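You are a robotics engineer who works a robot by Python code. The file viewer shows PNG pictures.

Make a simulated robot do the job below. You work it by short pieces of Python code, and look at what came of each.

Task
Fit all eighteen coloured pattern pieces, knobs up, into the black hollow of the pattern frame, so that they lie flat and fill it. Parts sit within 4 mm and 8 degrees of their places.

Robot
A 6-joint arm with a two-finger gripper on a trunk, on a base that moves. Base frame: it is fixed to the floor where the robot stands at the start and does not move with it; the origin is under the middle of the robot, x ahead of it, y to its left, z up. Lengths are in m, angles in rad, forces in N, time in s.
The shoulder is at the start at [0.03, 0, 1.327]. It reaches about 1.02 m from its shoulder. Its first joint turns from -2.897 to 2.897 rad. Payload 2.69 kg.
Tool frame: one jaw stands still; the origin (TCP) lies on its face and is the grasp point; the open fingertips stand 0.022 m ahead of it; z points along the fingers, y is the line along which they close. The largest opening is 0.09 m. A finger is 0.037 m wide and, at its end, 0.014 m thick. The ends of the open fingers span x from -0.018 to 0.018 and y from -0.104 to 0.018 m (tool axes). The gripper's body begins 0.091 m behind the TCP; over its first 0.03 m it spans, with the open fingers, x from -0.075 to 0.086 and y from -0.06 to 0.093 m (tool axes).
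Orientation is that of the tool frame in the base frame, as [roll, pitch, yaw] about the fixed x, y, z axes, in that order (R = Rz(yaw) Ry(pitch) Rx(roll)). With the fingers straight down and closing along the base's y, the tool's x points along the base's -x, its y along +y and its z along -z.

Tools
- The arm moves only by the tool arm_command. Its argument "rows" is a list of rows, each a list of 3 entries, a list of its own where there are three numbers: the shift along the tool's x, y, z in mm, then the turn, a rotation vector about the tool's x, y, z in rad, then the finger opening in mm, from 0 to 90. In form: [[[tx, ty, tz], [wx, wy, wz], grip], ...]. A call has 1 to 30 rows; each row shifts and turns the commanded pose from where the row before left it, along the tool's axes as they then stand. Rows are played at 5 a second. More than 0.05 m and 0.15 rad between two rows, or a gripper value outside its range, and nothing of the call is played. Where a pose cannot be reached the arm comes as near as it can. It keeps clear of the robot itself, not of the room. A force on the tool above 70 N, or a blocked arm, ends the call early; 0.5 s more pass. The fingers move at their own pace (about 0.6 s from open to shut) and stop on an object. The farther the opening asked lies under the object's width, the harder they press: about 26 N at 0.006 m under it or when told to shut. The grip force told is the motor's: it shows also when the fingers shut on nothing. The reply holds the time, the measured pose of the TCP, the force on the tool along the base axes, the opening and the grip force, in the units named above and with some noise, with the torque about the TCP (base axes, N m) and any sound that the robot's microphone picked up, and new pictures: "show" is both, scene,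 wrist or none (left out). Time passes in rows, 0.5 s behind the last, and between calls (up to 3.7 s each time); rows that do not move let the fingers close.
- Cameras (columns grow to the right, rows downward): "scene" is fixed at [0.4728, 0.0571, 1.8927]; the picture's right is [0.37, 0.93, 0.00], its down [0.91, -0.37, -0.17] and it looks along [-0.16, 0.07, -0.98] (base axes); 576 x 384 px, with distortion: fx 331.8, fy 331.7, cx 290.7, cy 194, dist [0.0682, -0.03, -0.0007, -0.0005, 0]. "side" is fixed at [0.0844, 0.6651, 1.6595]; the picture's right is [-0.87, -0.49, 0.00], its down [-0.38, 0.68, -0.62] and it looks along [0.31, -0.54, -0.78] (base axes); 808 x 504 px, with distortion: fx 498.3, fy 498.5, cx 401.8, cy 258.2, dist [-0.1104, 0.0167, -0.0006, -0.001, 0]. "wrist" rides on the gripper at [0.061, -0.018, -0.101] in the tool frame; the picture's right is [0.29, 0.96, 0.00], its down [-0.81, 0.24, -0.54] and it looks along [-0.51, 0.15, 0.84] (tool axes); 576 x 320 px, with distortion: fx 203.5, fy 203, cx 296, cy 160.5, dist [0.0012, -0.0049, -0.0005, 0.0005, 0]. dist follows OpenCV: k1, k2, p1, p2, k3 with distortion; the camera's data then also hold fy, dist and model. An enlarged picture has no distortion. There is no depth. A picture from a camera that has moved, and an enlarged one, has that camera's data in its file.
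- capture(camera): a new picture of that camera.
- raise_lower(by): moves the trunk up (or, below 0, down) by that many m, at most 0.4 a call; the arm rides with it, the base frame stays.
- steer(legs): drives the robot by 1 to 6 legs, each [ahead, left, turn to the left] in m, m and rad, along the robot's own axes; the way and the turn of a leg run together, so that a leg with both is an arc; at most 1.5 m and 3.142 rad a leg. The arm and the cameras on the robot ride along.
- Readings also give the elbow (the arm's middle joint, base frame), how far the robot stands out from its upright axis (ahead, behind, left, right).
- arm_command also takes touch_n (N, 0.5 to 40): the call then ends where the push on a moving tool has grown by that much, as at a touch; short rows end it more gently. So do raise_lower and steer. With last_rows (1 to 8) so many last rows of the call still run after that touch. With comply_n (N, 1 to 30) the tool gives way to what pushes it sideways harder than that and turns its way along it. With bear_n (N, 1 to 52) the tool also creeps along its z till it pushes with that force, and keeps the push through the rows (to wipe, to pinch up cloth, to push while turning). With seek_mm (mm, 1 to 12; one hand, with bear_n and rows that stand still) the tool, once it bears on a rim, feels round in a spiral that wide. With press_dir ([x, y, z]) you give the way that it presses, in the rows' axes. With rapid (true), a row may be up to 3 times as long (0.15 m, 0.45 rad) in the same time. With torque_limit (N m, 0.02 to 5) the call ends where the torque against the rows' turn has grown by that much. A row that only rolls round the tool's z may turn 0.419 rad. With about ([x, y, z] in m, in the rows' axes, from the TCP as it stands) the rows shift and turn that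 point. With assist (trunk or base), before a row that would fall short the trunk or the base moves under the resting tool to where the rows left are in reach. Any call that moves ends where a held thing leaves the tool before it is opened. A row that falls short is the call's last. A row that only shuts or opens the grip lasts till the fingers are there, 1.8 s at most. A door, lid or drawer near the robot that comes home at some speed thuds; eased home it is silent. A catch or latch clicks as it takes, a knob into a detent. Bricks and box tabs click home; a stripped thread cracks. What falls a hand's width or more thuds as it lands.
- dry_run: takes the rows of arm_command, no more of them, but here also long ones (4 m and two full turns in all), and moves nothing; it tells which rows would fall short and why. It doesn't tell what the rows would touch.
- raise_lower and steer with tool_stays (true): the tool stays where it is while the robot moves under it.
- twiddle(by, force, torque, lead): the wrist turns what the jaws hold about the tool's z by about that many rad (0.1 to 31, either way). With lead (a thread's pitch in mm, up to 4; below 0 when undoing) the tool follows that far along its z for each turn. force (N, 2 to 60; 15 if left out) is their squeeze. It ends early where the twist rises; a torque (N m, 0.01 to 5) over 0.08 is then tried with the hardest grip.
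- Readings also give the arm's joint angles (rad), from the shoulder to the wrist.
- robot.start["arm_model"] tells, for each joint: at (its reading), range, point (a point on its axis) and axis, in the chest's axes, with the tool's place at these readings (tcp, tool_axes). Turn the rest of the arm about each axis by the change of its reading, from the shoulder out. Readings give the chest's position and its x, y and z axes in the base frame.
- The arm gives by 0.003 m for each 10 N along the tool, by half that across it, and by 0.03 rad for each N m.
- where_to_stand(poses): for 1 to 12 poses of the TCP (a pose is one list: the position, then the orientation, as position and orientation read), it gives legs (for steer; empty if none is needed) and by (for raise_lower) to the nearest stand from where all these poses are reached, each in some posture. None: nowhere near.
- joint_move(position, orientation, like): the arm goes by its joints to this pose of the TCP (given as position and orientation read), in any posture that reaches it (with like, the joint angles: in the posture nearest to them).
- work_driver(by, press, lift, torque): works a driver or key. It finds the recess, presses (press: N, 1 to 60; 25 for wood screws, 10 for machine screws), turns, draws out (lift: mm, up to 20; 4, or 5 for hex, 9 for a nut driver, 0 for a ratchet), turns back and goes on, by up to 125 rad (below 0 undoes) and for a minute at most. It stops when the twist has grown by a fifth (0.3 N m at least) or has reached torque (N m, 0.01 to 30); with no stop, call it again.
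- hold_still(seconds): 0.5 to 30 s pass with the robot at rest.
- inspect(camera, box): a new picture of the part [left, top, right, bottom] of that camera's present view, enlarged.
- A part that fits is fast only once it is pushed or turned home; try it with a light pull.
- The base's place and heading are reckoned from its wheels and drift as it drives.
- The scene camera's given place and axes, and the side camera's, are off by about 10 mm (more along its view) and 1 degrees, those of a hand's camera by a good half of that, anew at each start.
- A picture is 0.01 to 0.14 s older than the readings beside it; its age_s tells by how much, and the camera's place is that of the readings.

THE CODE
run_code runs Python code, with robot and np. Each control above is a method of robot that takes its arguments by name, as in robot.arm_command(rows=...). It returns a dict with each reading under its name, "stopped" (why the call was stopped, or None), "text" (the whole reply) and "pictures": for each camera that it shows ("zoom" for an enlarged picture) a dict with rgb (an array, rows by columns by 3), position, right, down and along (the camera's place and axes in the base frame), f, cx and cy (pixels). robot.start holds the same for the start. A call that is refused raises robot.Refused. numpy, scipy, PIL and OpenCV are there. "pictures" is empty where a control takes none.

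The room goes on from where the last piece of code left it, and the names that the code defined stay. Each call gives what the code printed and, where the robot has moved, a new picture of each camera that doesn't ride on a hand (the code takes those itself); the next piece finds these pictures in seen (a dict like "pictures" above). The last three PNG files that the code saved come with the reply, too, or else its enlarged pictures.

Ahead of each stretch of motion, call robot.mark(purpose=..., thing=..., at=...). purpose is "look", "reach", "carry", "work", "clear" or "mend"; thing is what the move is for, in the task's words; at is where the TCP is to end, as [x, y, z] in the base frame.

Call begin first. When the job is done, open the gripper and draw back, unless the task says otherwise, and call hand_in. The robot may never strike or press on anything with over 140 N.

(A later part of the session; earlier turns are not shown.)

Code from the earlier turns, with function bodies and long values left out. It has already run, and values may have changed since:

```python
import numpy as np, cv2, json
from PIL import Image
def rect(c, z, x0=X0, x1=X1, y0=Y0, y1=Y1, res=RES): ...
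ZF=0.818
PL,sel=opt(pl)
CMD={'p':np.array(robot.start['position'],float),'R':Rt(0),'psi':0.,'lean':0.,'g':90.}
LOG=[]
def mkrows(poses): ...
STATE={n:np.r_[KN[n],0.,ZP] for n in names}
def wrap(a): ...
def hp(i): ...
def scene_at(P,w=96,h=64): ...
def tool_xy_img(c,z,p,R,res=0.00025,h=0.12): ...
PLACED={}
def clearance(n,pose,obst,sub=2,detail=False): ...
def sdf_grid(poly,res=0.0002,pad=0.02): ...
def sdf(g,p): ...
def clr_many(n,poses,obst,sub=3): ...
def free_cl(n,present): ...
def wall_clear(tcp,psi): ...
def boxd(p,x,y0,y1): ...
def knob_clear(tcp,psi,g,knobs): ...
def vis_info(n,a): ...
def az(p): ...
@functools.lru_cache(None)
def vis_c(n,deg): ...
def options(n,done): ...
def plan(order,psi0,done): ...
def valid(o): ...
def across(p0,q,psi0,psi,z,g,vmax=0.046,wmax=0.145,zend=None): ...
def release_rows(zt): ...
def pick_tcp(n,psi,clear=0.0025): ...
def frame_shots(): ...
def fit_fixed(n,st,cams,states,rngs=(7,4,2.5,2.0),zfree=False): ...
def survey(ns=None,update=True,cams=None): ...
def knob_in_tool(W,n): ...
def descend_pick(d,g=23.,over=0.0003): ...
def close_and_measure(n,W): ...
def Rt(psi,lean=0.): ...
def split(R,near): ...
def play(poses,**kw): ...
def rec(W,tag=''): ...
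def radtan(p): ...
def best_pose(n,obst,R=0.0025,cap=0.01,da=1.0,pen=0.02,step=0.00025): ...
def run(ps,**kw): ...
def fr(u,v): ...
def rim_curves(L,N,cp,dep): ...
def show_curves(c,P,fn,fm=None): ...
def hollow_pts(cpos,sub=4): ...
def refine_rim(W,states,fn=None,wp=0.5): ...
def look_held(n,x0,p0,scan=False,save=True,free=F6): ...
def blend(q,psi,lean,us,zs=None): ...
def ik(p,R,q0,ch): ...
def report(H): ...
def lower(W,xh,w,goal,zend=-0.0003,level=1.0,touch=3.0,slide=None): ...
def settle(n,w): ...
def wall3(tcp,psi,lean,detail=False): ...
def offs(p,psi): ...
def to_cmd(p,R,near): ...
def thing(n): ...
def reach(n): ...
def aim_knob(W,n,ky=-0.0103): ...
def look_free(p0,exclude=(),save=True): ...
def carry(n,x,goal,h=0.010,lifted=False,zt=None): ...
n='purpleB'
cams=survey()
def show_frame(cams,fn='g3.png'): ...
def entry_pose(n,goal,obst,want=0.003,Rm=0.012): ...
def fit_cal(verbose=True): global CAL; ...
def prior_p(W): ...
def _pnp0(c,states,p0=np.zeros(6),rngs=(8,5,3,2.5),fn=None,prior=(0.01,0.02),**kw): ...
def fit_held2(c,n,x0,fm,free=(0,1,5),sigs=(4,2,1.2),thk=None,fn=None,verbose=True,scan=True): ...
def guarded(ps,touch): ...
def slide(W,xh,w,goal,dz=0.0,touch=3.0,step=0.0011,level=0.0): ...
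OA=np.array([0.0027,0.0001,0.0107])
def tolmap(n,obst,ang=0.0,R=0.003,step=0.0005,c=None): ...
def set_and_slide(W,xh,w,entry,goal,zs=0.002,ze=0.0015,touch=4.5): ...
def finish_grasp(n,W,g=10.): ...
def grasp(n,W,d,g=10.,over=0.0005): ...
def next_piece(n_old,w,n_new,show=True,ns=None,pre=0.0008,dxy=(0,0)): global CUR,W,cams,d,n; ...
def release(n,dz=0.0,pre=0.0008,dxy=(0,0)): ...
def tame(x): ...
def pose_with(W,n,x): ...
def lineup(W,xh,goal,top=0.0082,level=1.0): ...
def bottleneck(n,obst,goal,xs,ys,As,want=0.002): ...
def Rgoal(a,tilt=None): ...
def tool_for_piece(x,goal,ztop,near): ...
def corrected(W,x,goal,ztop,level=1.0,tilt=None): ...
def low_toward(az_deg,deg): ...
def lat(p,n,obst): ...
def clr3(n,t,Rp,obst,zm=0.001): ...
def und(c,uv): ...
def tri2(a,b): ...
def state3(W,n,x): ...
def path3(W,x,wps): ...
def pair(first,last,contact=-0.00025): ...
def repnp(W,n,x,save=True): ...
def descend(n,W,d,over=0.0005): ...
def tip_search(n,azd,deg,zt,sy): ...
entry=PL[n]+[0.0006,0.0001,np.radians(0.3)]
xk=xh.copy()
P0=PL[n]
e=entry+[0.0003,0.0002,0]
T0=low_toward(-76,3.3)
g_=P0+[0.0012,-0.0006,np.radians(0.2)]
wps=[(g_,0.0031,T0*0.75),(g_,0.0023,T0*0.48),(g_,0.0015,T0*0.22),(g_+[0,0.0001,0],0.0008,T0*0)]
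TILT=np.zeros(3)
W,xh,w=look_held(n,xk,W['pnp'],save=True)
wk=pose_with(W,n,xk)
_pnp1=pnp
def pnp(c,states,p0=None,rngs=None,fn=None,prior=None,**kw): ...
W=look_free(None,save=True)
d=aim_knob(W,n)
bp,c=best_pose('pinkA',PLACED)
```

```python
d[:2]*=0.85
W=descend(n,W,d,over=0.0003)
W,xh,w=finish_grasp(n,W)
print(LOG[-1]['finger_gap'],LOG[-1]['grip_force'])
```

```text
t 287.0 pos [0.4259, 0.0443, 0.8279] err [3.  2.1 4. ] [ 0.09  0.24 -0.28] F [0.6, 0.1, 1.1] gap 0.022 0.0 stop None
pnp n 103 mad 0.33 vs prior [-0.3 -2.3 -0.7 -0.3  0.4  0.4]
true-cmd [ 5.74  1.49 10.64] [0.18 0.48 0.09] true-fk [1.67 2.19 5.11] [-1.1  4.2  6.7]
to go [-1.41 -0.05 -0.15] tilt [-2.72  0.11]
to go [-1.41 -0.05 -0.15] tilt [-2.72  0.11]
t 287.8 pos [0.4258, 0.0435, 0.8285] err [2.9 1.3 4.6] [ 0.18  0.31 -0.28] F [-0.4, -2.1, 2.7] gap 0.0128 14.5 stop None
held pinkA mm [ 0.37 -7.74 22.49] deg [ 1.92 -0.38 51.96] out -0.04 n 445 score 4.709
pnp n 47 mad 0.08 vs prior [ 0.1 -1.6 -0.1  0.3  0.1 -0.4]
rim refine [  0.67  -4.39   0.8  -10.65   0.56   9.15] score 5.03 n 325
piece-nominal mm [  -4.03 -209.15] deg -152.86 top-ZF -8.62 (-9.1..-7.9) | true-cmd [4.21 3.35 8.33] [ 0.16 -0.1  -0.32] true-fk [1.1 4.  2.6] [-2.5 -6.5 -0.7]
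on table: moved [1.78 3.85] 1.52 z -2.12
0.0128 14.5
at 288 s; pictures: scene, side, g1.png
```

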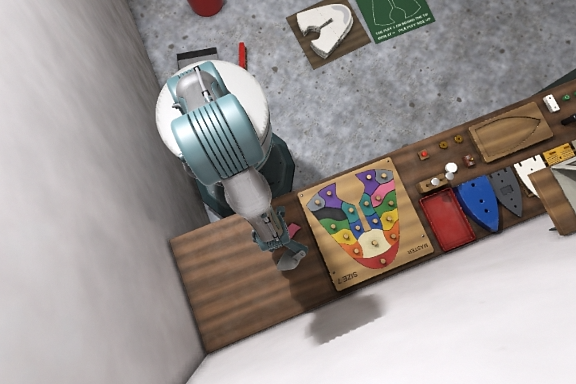

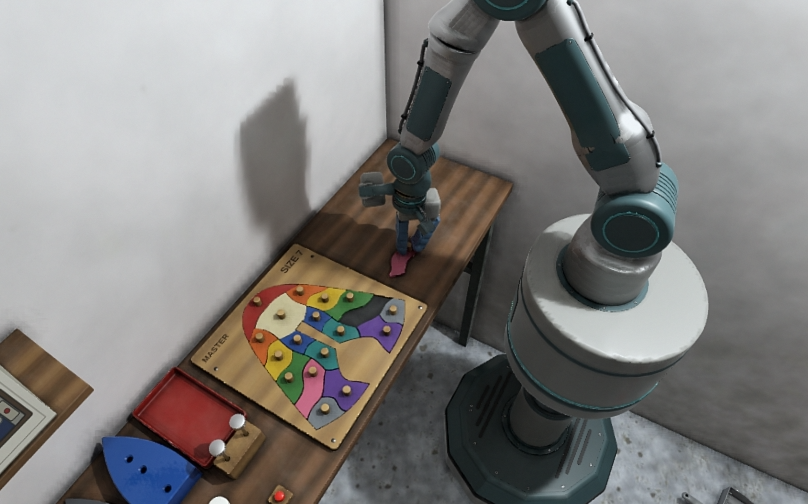

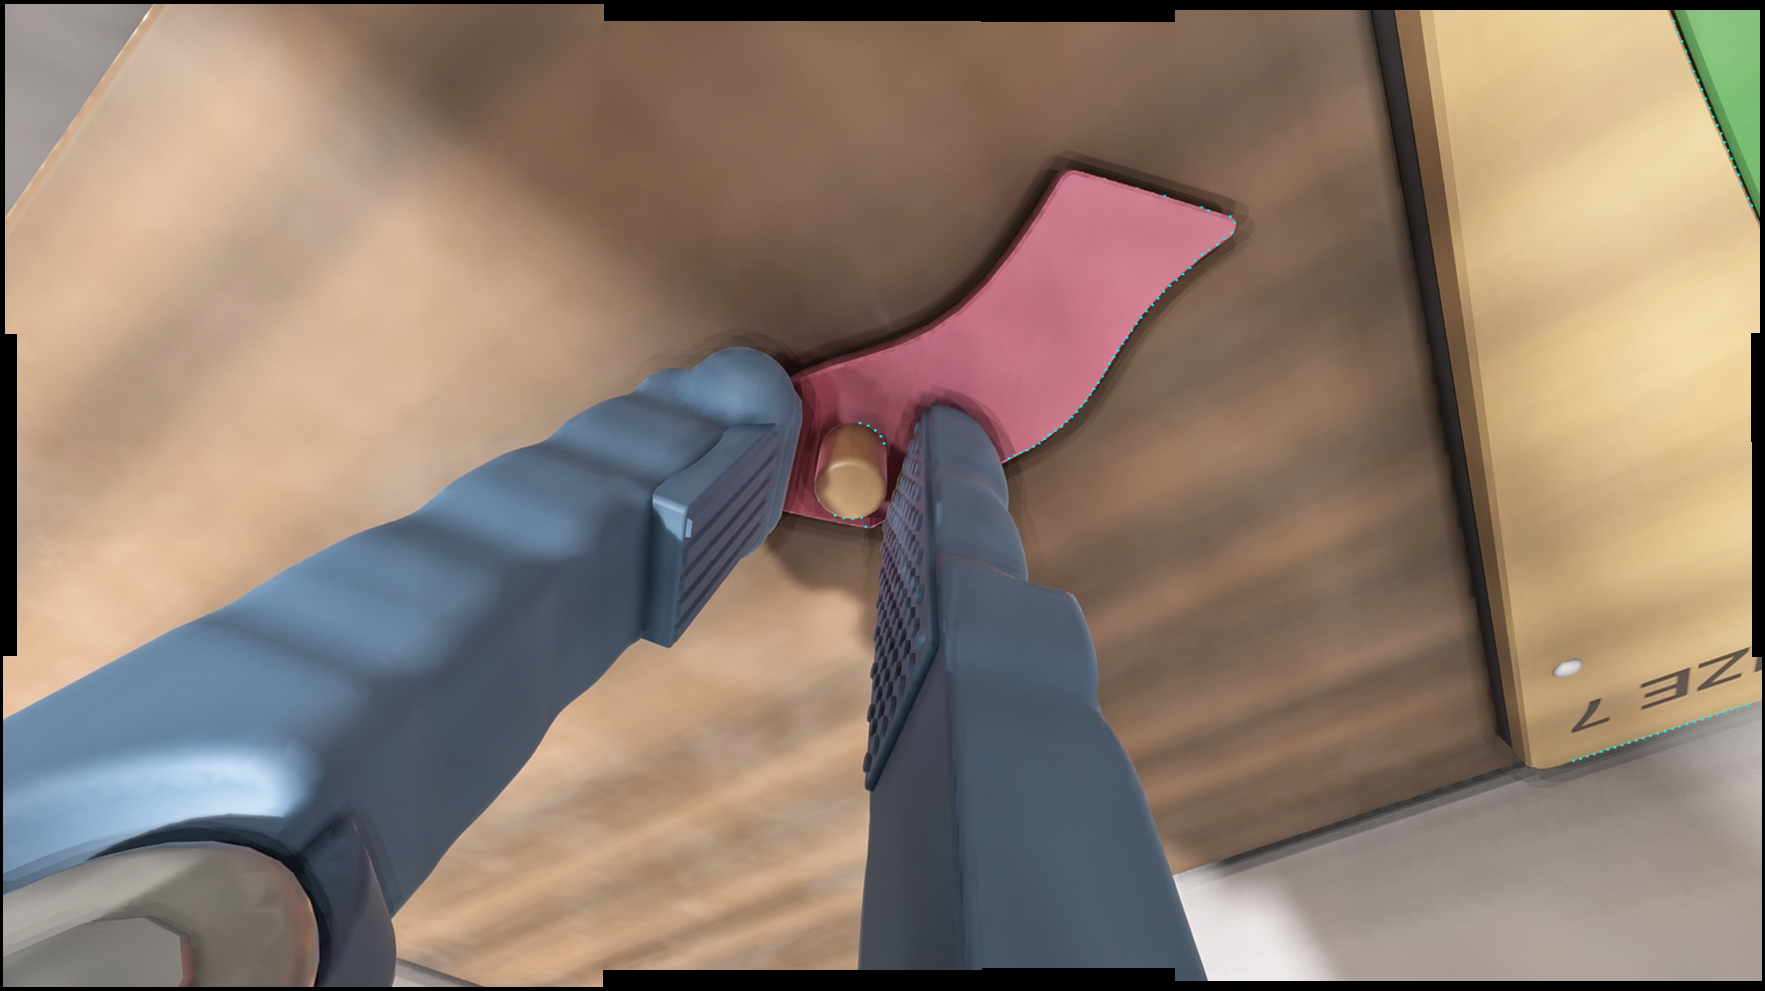

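```python
xh=tame(xh)
TILT=low_toward(75,3.7); entry=PL[n]+[0.0008,0.0001,np.radians(-0.3)]
near=CMD['psi']+wrap(entry[2]-STATE[n][2]); p,R=tool_for_piece(xh,entry,ZF+0.002,near)
kc=knob_clear(p,near,0.02,[PLACED[m][:2] for m in PLACED]); print('psi',np.degrees(near),'knob clear',kc); assert kc>0.007
carry(n,xh,entry-[0.0008,0.0006,0],h=0.0135)
W,xh,w=look_held(n,xh,None,save=True); rec(W,'hover'); state3(W,n,xh)
print('to entry',((entry-w[:3])[:2]*1000).round(2))
```

```text
psi 103.9714198920771 knob clear 0.00912059951658149
rows 27 wall 158.6 every row is in reach
t 294.2 pos [0.4226, 0.2538, 0.8475] err [5.5 3.1 3.5] [ 0.09  0.22 -0.35] F [-0.6, 0.5, 0.8] gap 0.0128 14.8 stop None
held pinkA mm [ 0.48 -7.71 22.34] deg [ 2.2  -0.45 51.88] out -0.04 n 444 score 4.888
pnp n 1151 mad 0.38 vs prior [-1.3 -1.2 -0.2  1.3  1.3 -0.1]
rim refine [ 0.13 -0.27  0.03 -0.64 -0.46 -0.22] score 5.1 n 2697
piece-nominal mm [2.1  1.42] deg -0.47 top-ZF 14.11 (12.0..20.0) | true-cmd [ 4.88  2.13 10.96] [-0.05 -0.03  0.05] true-fk [0.3 0.4 4.8] [-4.4 -2.3  7.8]
clearance {'wall': 1.42, 'greyA': 1.87, 'purpleA': 1.25, 'tealA': 0.29, 'greenA': 0.18}
tilt 4.0 deg, low toward 62 ({}, {}, (np.float64(6.0), np.float64(14.1)))
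to entry [-1.3  -1.32]
at 294 s; pictures: scene, side, g1.png, g2.png
```

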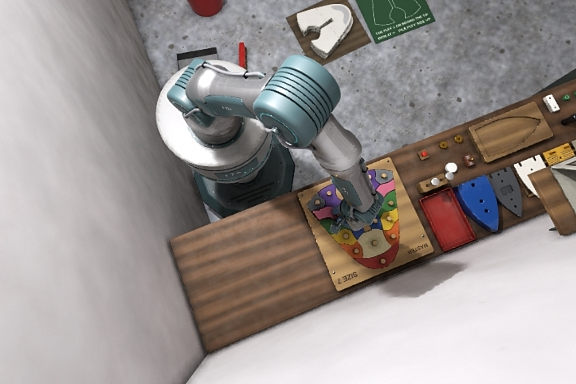

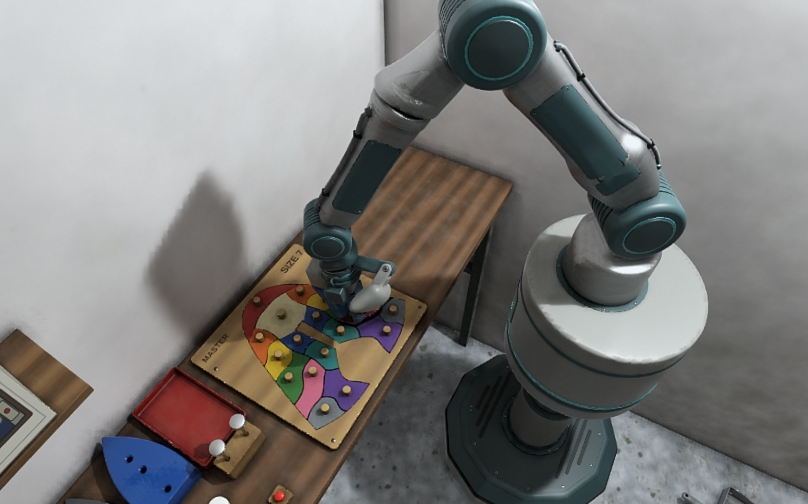

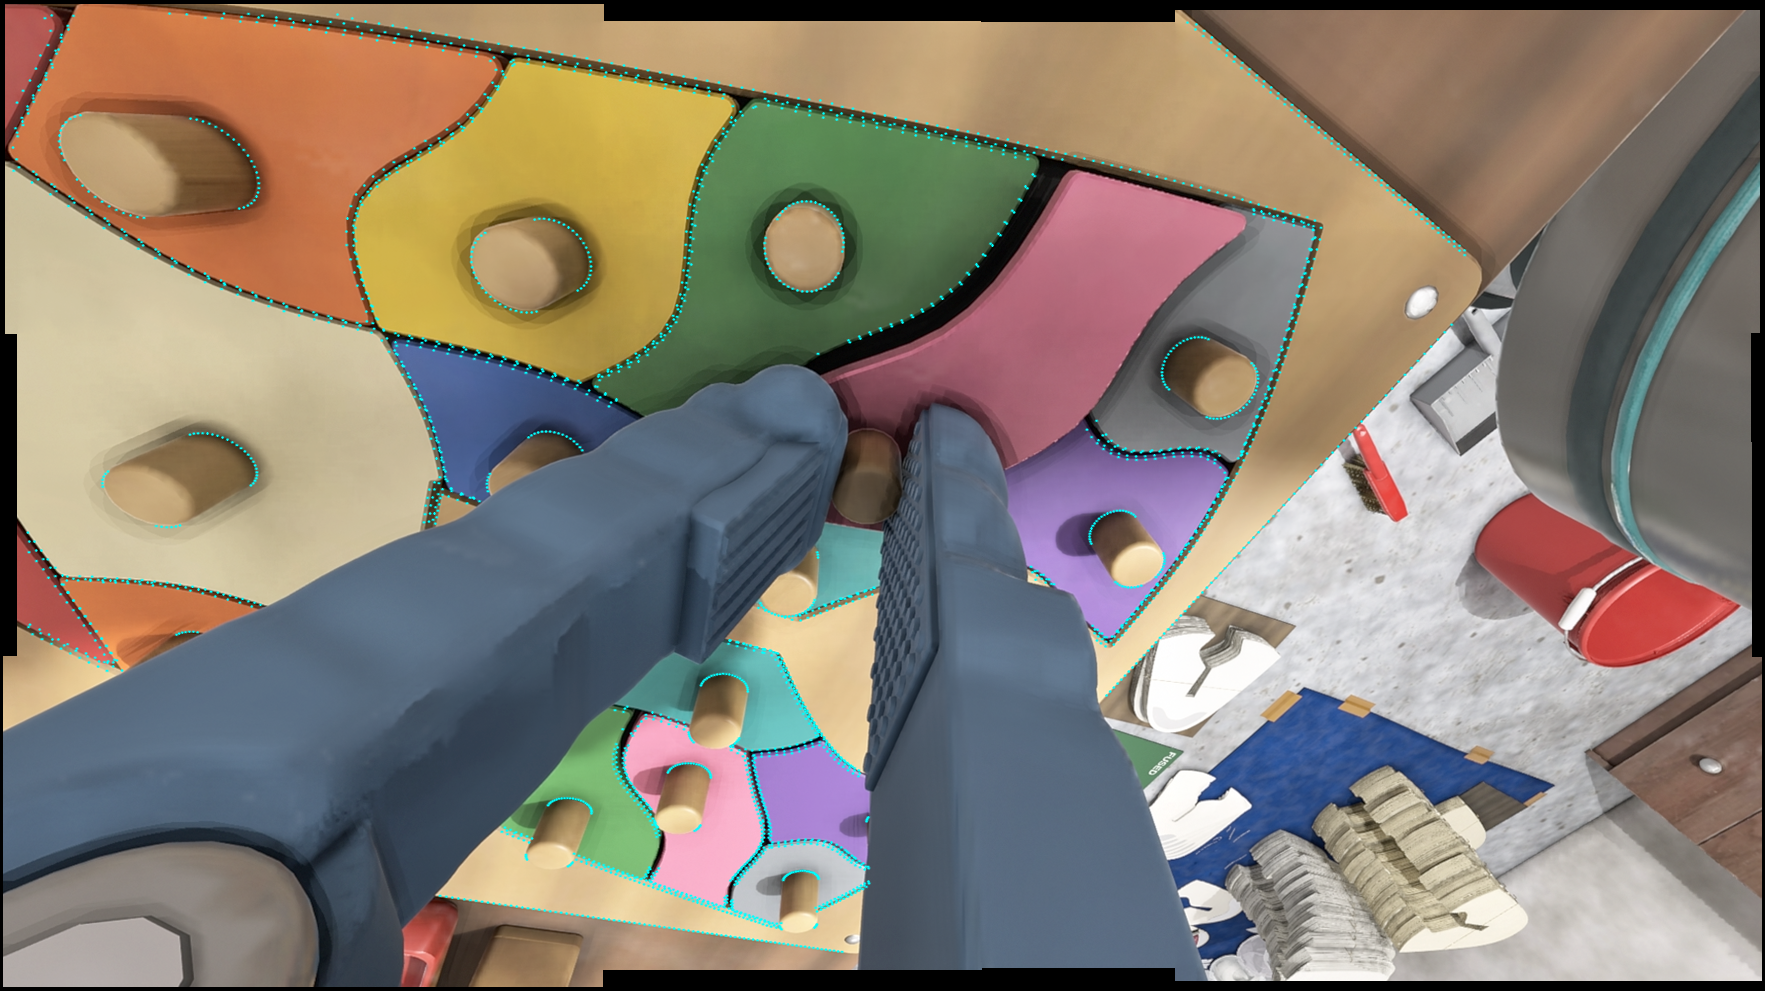

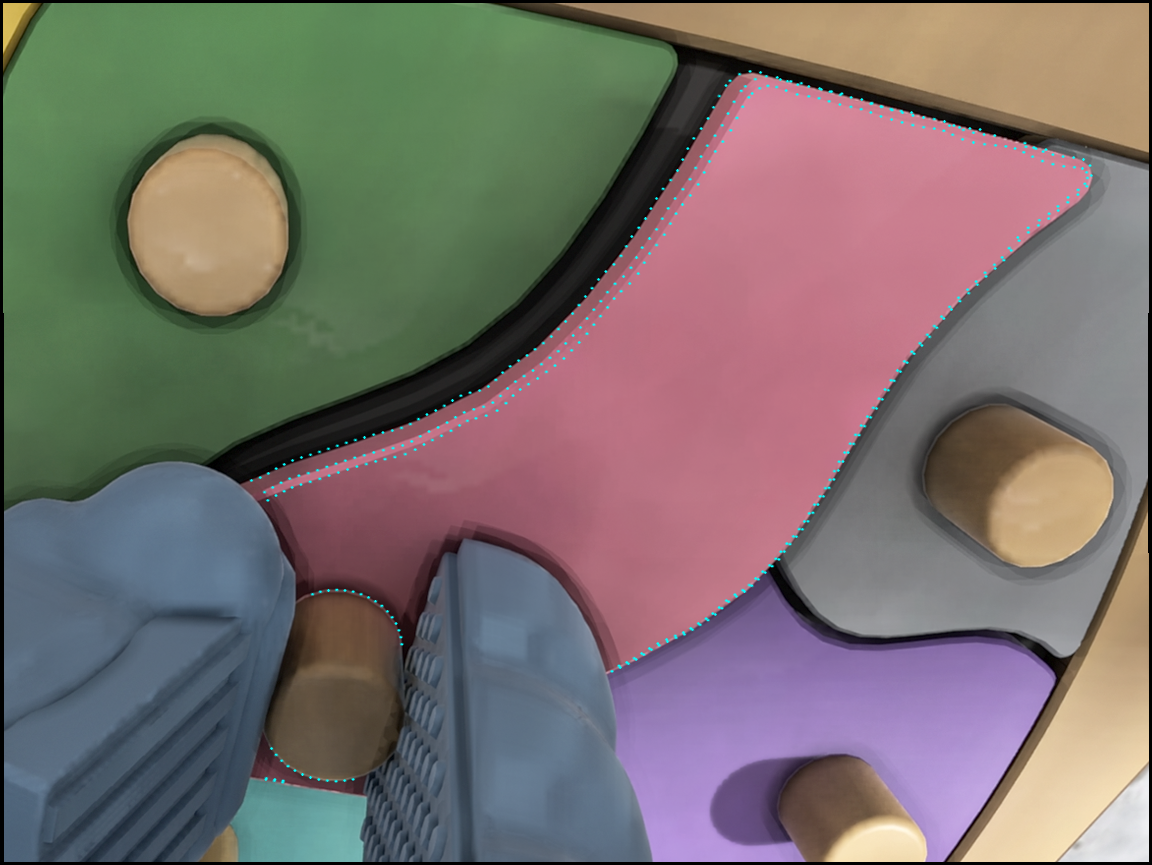

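```python
xk=xh.copy(); P0=PL[n]; TILT=low_toward(70,3.7)
e=entry+[0.0005,0.0004,0]
wps=[(e+[0.0002,0.0002,0],0.0120,TILT),(e,0.0095,TILT),(e,0.0072,TILT),(e,0.0055,TILT)]
r=guarded(path3(W,xk,wps),3.0)
W,xh,w=look_held(n,xk,W['pnp'],save=True); rec(W,'edge'); state3(W,n,xh); wk=pose_with(W,n,xk); state3(W,n,xk)
print(LOG[-1]['contact_force'])
```

```text
t 295.4 pos [0.4214, 0.2513, 0.8404] err [5.3 1.6 5.1] [ 0.19  0.35 -0.56] F [1.0, -1.2, -0.6] gap 0.0128 15.2 stop None
held pinkA mm [ 0.5  -7.73 22.27] deg [ 2.24 -0.53 51.87] out -0.04 n 441 score 4.977
pnp n 1063 mad 0.36 vs prior [-1.2 -0.9 -0.6  1.2  0.6  1.1]
rim refine [ 0.07 -0.23  0.   -0.62 -0.22  0.38] score 5.05 n 2563
piece-nominal mm [1.73 0.54] deg -0.48 top-ZF 6.33 (4.6..11.5) | true-cmd [ 5.33  2.15 11.74] [ 0.08  0.06 -0.13] true-fk [0.4 0.5 5.3] [-4.7 -1.9  5.9]
clearance {'wall': 0.68, 'greyA': 1.72, 'purpleA': 1.43, 'tealA': 1.01, 'greenA': 0.55}
tilt 3.5 deg, low toward 68 ({'purpleA': 1.65, 'tealA': 1.32, 'greenA': 0.68}, {}, (np.float64(-1.4), np.float64(5.5)))
with kept in-hand pose: off [1.71 0.55] deg -0.47 top-ZF 6.27 (4.5..11.6) {'wall': 0.69, 'greyA': 1.71, 'purpleA': 1.41, 'tealA': 1.0, 'greenA': 0.57}
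tilt 3.6 deg, low toward 68 ({'purpleA': 1.63, 'tealA': 1.3, 'greenA': 0.7}, {}, (np.float64(-1.5), np.float64(5.6)))
[1.0, -1.2, -0.6]
at 295 s; pictures: scene, side, g1.png, g2.png
```

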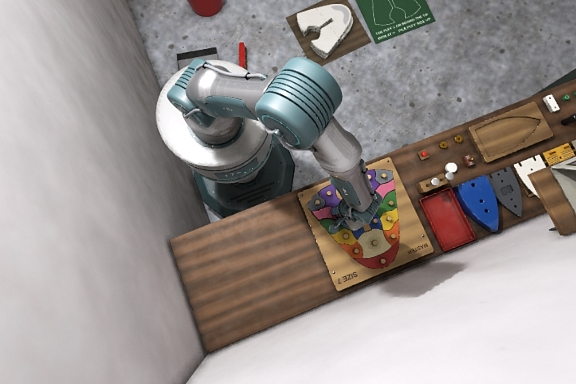

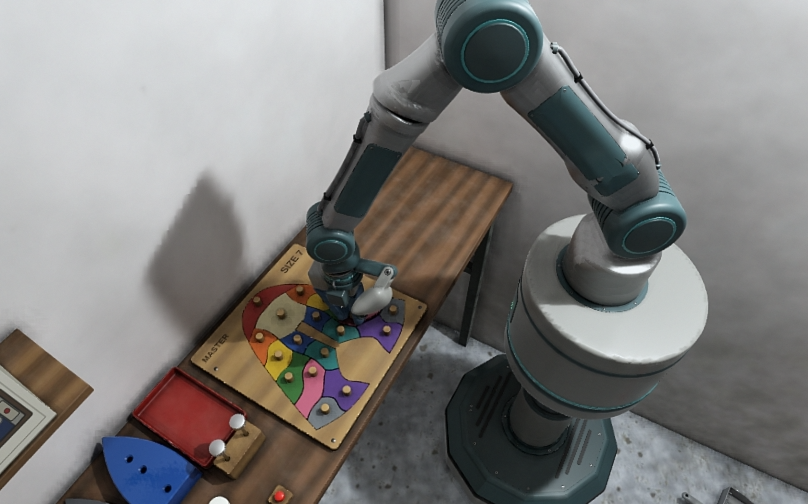

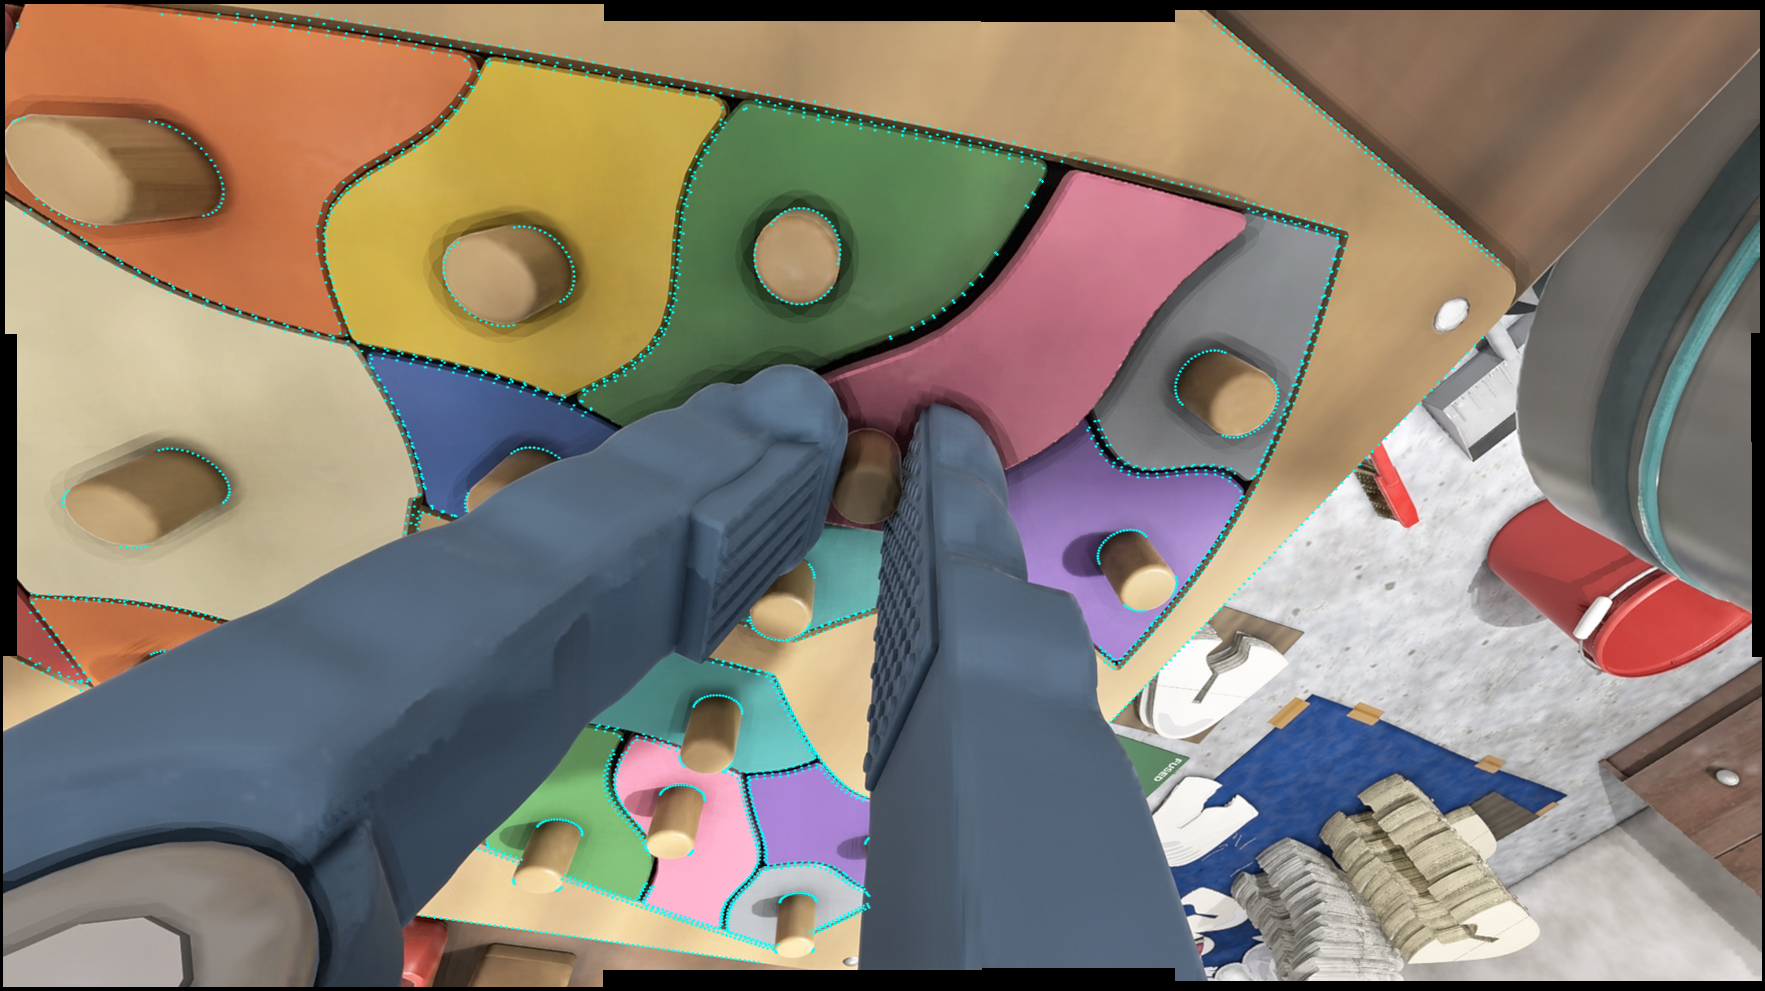

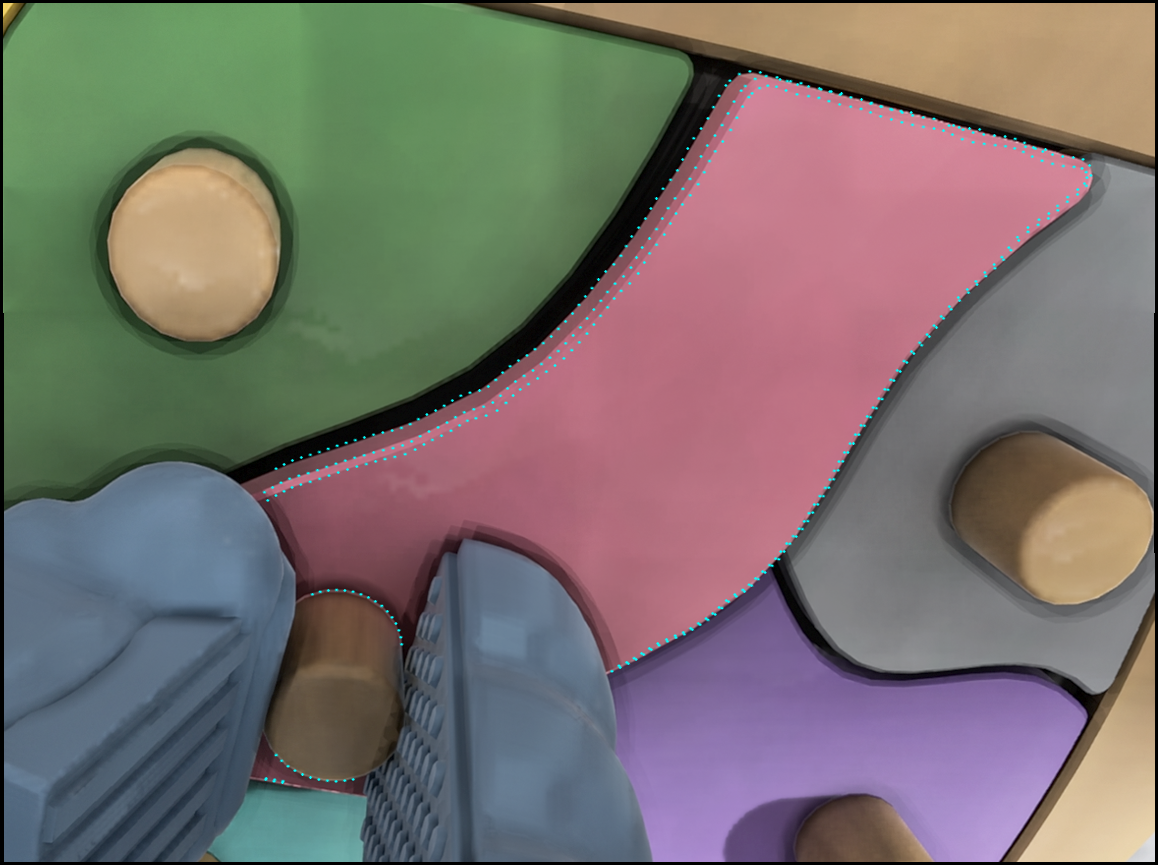

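```python
T0=low_toward(68,3.55); g_=P0+[0.0014,0.0009,np.radians(-0.45)]
wps=[(g_+[0.0001,-0.0002,0],0.0050,T0),(g_,0.0039,T0*0.78),(g_,0.0030,T0*0.5),(g_,0.0021,T0*0.23),(g_-[0.0001,0.0001,0],0.0014,T0*0)]
r=guarded(path3(W,xk,wps),3.5); TILT=np.zeros(3)
W,xh,w=look_held(n,xk,W['pnp'],save=True); rec(W,'down'); state3(W,n,xh); wk=pose_with(W,n,xk); state3(W,n,xk)
print(LOG[-1]['contact_force'])
```

```text
t 296.8 pos [0.4211, 0.2504, 0.8333] err [6.  1.8 3. ] [-0.21  0.31 -0.44] F [0.1, -1.3, 0.2] gap 0.0128 14.9 stop None
held pinkA mm [ 0.49 -7.78 22.31] deg [ 2.38 -0.54 51.76] out 0.02 n 414 score 5.184
pnp n 1029 mad 0.34 vs prior [-1.5 -0.5 -0.7  1.   1.1 -1. ]
rim refine [ 0.15 -0.19 -0.01 -0.41 -0.65  0.44] score 5.04 n 2555
piece-nominal mm [ 0.78 -0.38] deg -0.56 top-ZF 0.86 (0.7..1.1) | true-cmd [ 4.71  1.12 11.18] [-0.31 -0.   -0.11] true-fk [0.5 1.  5.7] [-4.1 -2.8  7.5]
clearance {'wall': 0.13, 'greyA': 0.86, 'purpleA': 1.03, 'tealA': 1.66, 'greenA': 1.04}
tilt 0.3 deg, low toward 129 ({'wall': 0.1, 'greyA': 0.87, 'purpleA': 1.04, 'tealA': 1.66, 'greenA': 1.0}, {'wall': -4.87}, (np.float64(-5.3), np.float64(-4.9)))
with kept in-hand pose: off [ 0.71 -0.39] deg -0.44 top-ZF 0.84 (0.7..1.3) {'wall': 0.08, 'greyA': 0.95, 'purpleA': 1.03, 'tealA': 1.64, 'greenA': 1.08}
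tilt 0.4 deg, low toward 100 ({'wall': 0.04, 'greyA': 0.95, 'purpleA': 1.04, 'tealA': 1.65, 'greenA': 1.05}, {'wall': -4.71}, (np.float64(-5.3), np.float64(-4.7)))
[0.1, -1.3, 0.2]
at 297 s; pictures: scene, side, g1.png, g2.png
```

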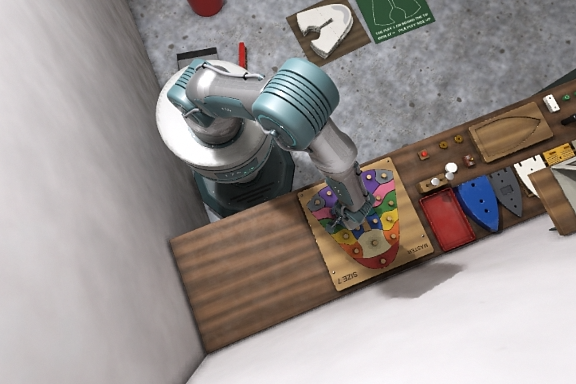

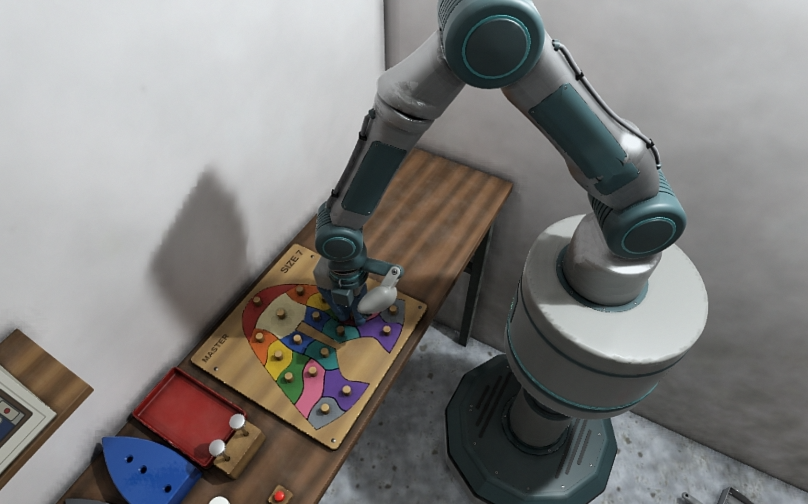

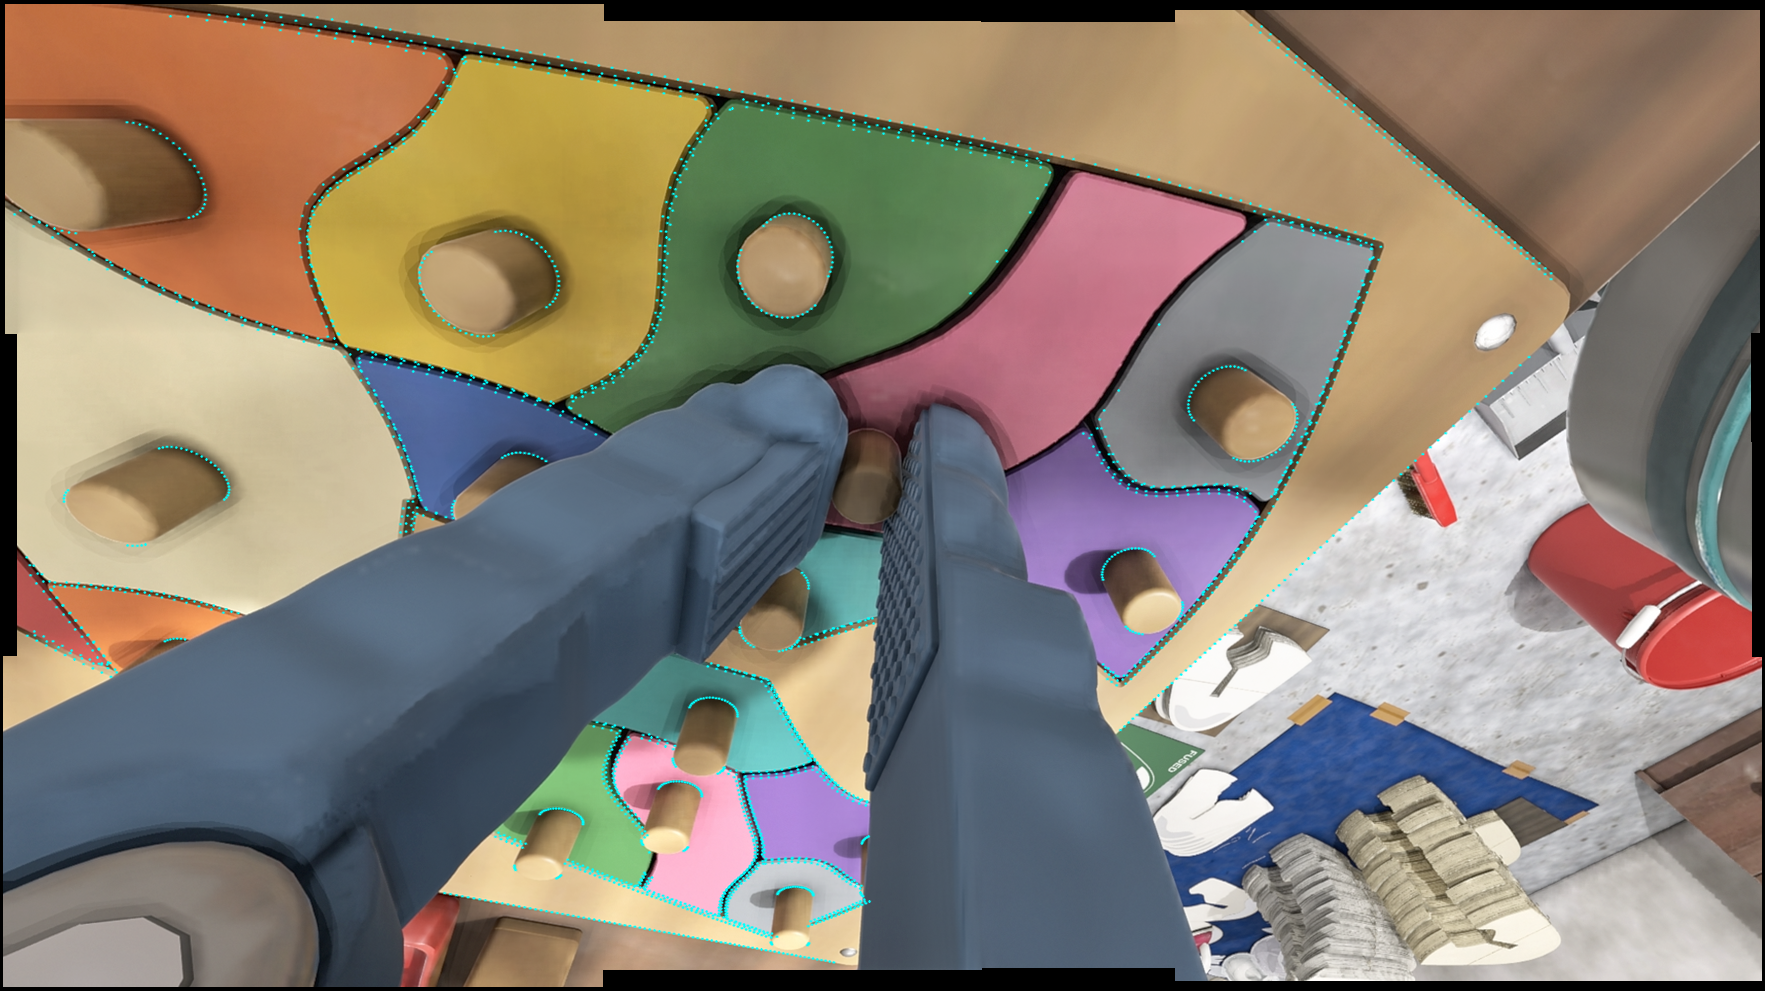

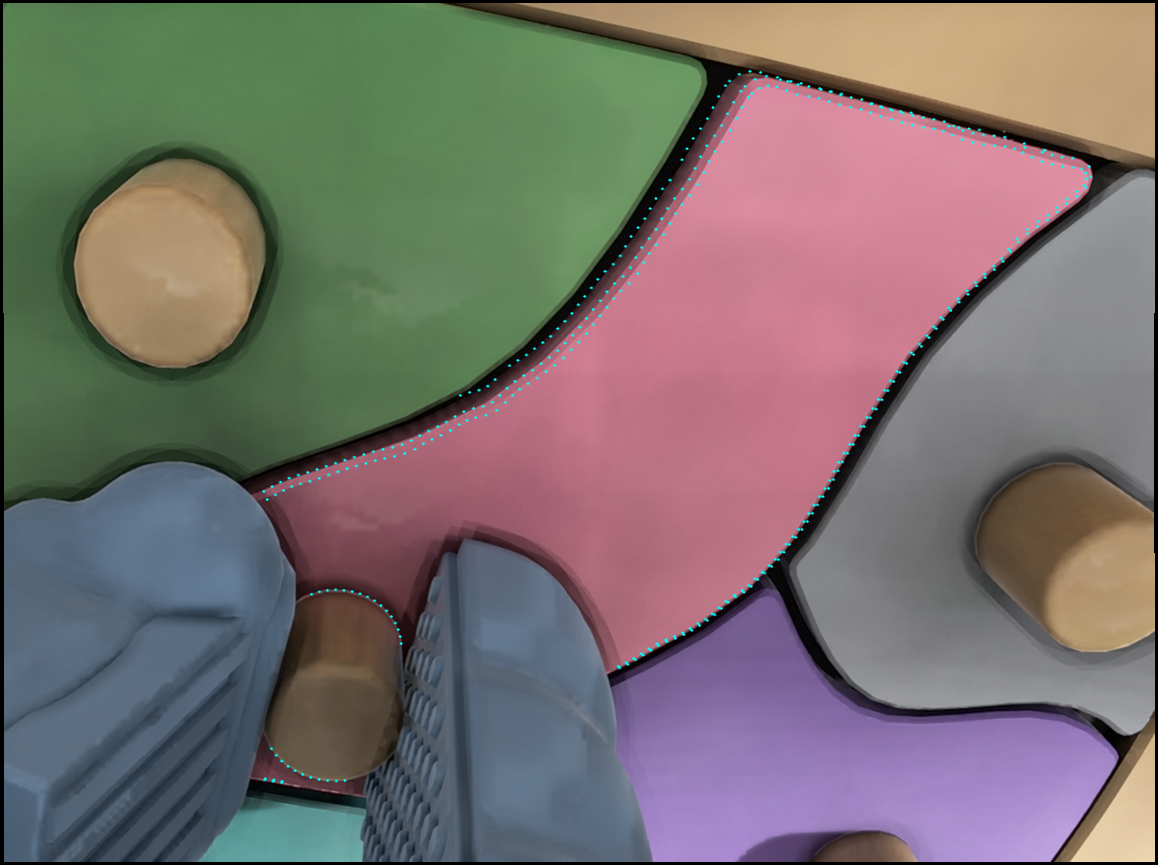

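```python
settle('pinkA',wk)
psi=CMD['psi']; ln=CMD['lean']; y=CMD['R'][:,1]*[1,1,0]; er,et=radtan(CMD['p'])
p=CMD['p']-[0,0,max(wk[3]-ZF-0.0003,0)]+y*0.0005+[0,0.0003,0]; a=p+y*0.0024-er*0.0008+[0,0,0.0015]; b=a-er*0.0008
ps=[[p,psi,ln,CMD['g']],[p,psi,ln,20.],[a,psi,ln,20.],[b+[0,0,0.010],psi,ln,20.],[b+[0,0,0.027],psi,ln,20.]]
for dy,dz,g in ((-0.004,0.052,26),(-0.020,0.080,38),(-0.052,0.104,50),(-0.095,0.120,60),(-0.138,0.129,60),(-0.174,0.133,60),(-0.197,0.135,60),(-0.205,0.135,60)):
    ps.append([b+[0,dy,dz],psi,ln,float(g)])
wc=min(wall3(a_[0]+OA,a_[1],a_[2]) for a_ in ps); dr=robot.dry_run(rows=mkrows(ps))['text']; print(round(wc*1000,1),dr)
assert wc>0.02 and dr.startswith('every')
robot.mark(purpose='clear',thing=thing('pinkA'),at=[float(v) for v in ps[-1][0]])
play(ps)
cams=survey(); show_frame(cams)
print(len(PLACED),'max offset mm %.2f'%max(np.hypot(*(PLACED[m][:2]-PL[m][:2]))*1000 for m in PLACED),'max deg %.2f'%max(abs(np.degrees(wrap(PLACED[m][2]-PL[m][2]))) for m in PLACED))
Image.fromarray(rect(cams[1],ZF,0.31,0.65,0.15,0.49,0.0003)).save('g2.png')
```

```text
184.1 every row is in reach
t 300.7 pos [0.4139, 0.0463, 0.9685] err [3.  3.8 2.3] [-0.04  0.05 -0.38] F [-0.7, -0.2, 0.1] gap 0.0597 0.0 stop None
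greyA    off [-0.69 -1.06] -0.32 moved [-0.07 -0.02] -0.16 z -0.16 [0.67, 0.94]
purpleA  off [-0.13 -0.16] -0.2 moved [-0.01  0.  ] -0.01 z -0.05 [0.92, 0.66]
red      off [ 0.82 -0.28] -0.53 moved [-0.03  0.02] -0.08 z 0.13 [0.33, 0.64]
purpleB  off [-0.7   0.12] 0.05 moved [0. 0.] -0.0 z -0.34 [0.91, 0.93]
cream    off [ 0.61 -0.17] 0.31 moved [-0.  0.] 0.01 z -0.49 [0.78, 0.99]
orangeA  off [ 0.83 -0.  ] -0.3 moved [ 0.01 -0.  ] 0.02 z -0.04 [0.43, 0.93]
orangeB  off [ 1.89 -0.72] -0.47 moved [-0.01  0.03] 0.04 z -0.72 [0.55, 0.6]
blueB    off [1.06 0.42] 0.09 moved [-0.01  0.  ] -0.01 z -0.44 [0.69, 0.7]
blueA    off [ 1.14 -0.38] 0.44 moved [ 0.   -0.01] -0.01 z -0.24 [0.56, 0.68]
tealB    off [-0.09 -0.89] 0.45 moved [ 0.   -0.02] -0.01 z -0.36 [0.67, 0.68]
yellowB  off [1.46 0.34] -0.02 moved [0.   0.02] -0.07 z -0.55 [0.62, 1.0]
greyB    off [-0.6   1.14] 0.09 moved [ 0.   -0.01] -0.01 z -0.67 [0.52, 0.84]
yellowA  off [1.85 0.03] 0.05 moved [-0.   -0.01] 0.01 z -0.77 [0.72, 0.9]
tealA    off [0.68 1.08] -0.04 moved [-0.02  0.03] -0.04 z -0.42 [0.82, 0.94]
greenA   off [2.04 0.22] -0.16 moved [-0.04  0.02] 0.01 z -0.06 [0.64, 0.52]
greenB   off [2.04 0.12] 0.08 moved [0. 0.] -0.0 z -0.36 [0.6, 0.51]
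pinkB    off [0.36 0.39] -0.32 moved [-0. -0.] -0.0 z -0.63 [0.87, 0.96]
pinkA    off [0.84 0.07] -0.83 moved [0.13 0.45] -0.39 z -0.41 [0.95, 0.98]
18 max offset mm 2.05 max deg 0.83
at 301 s; pictures: scene, side, g3.png, g2.png
```

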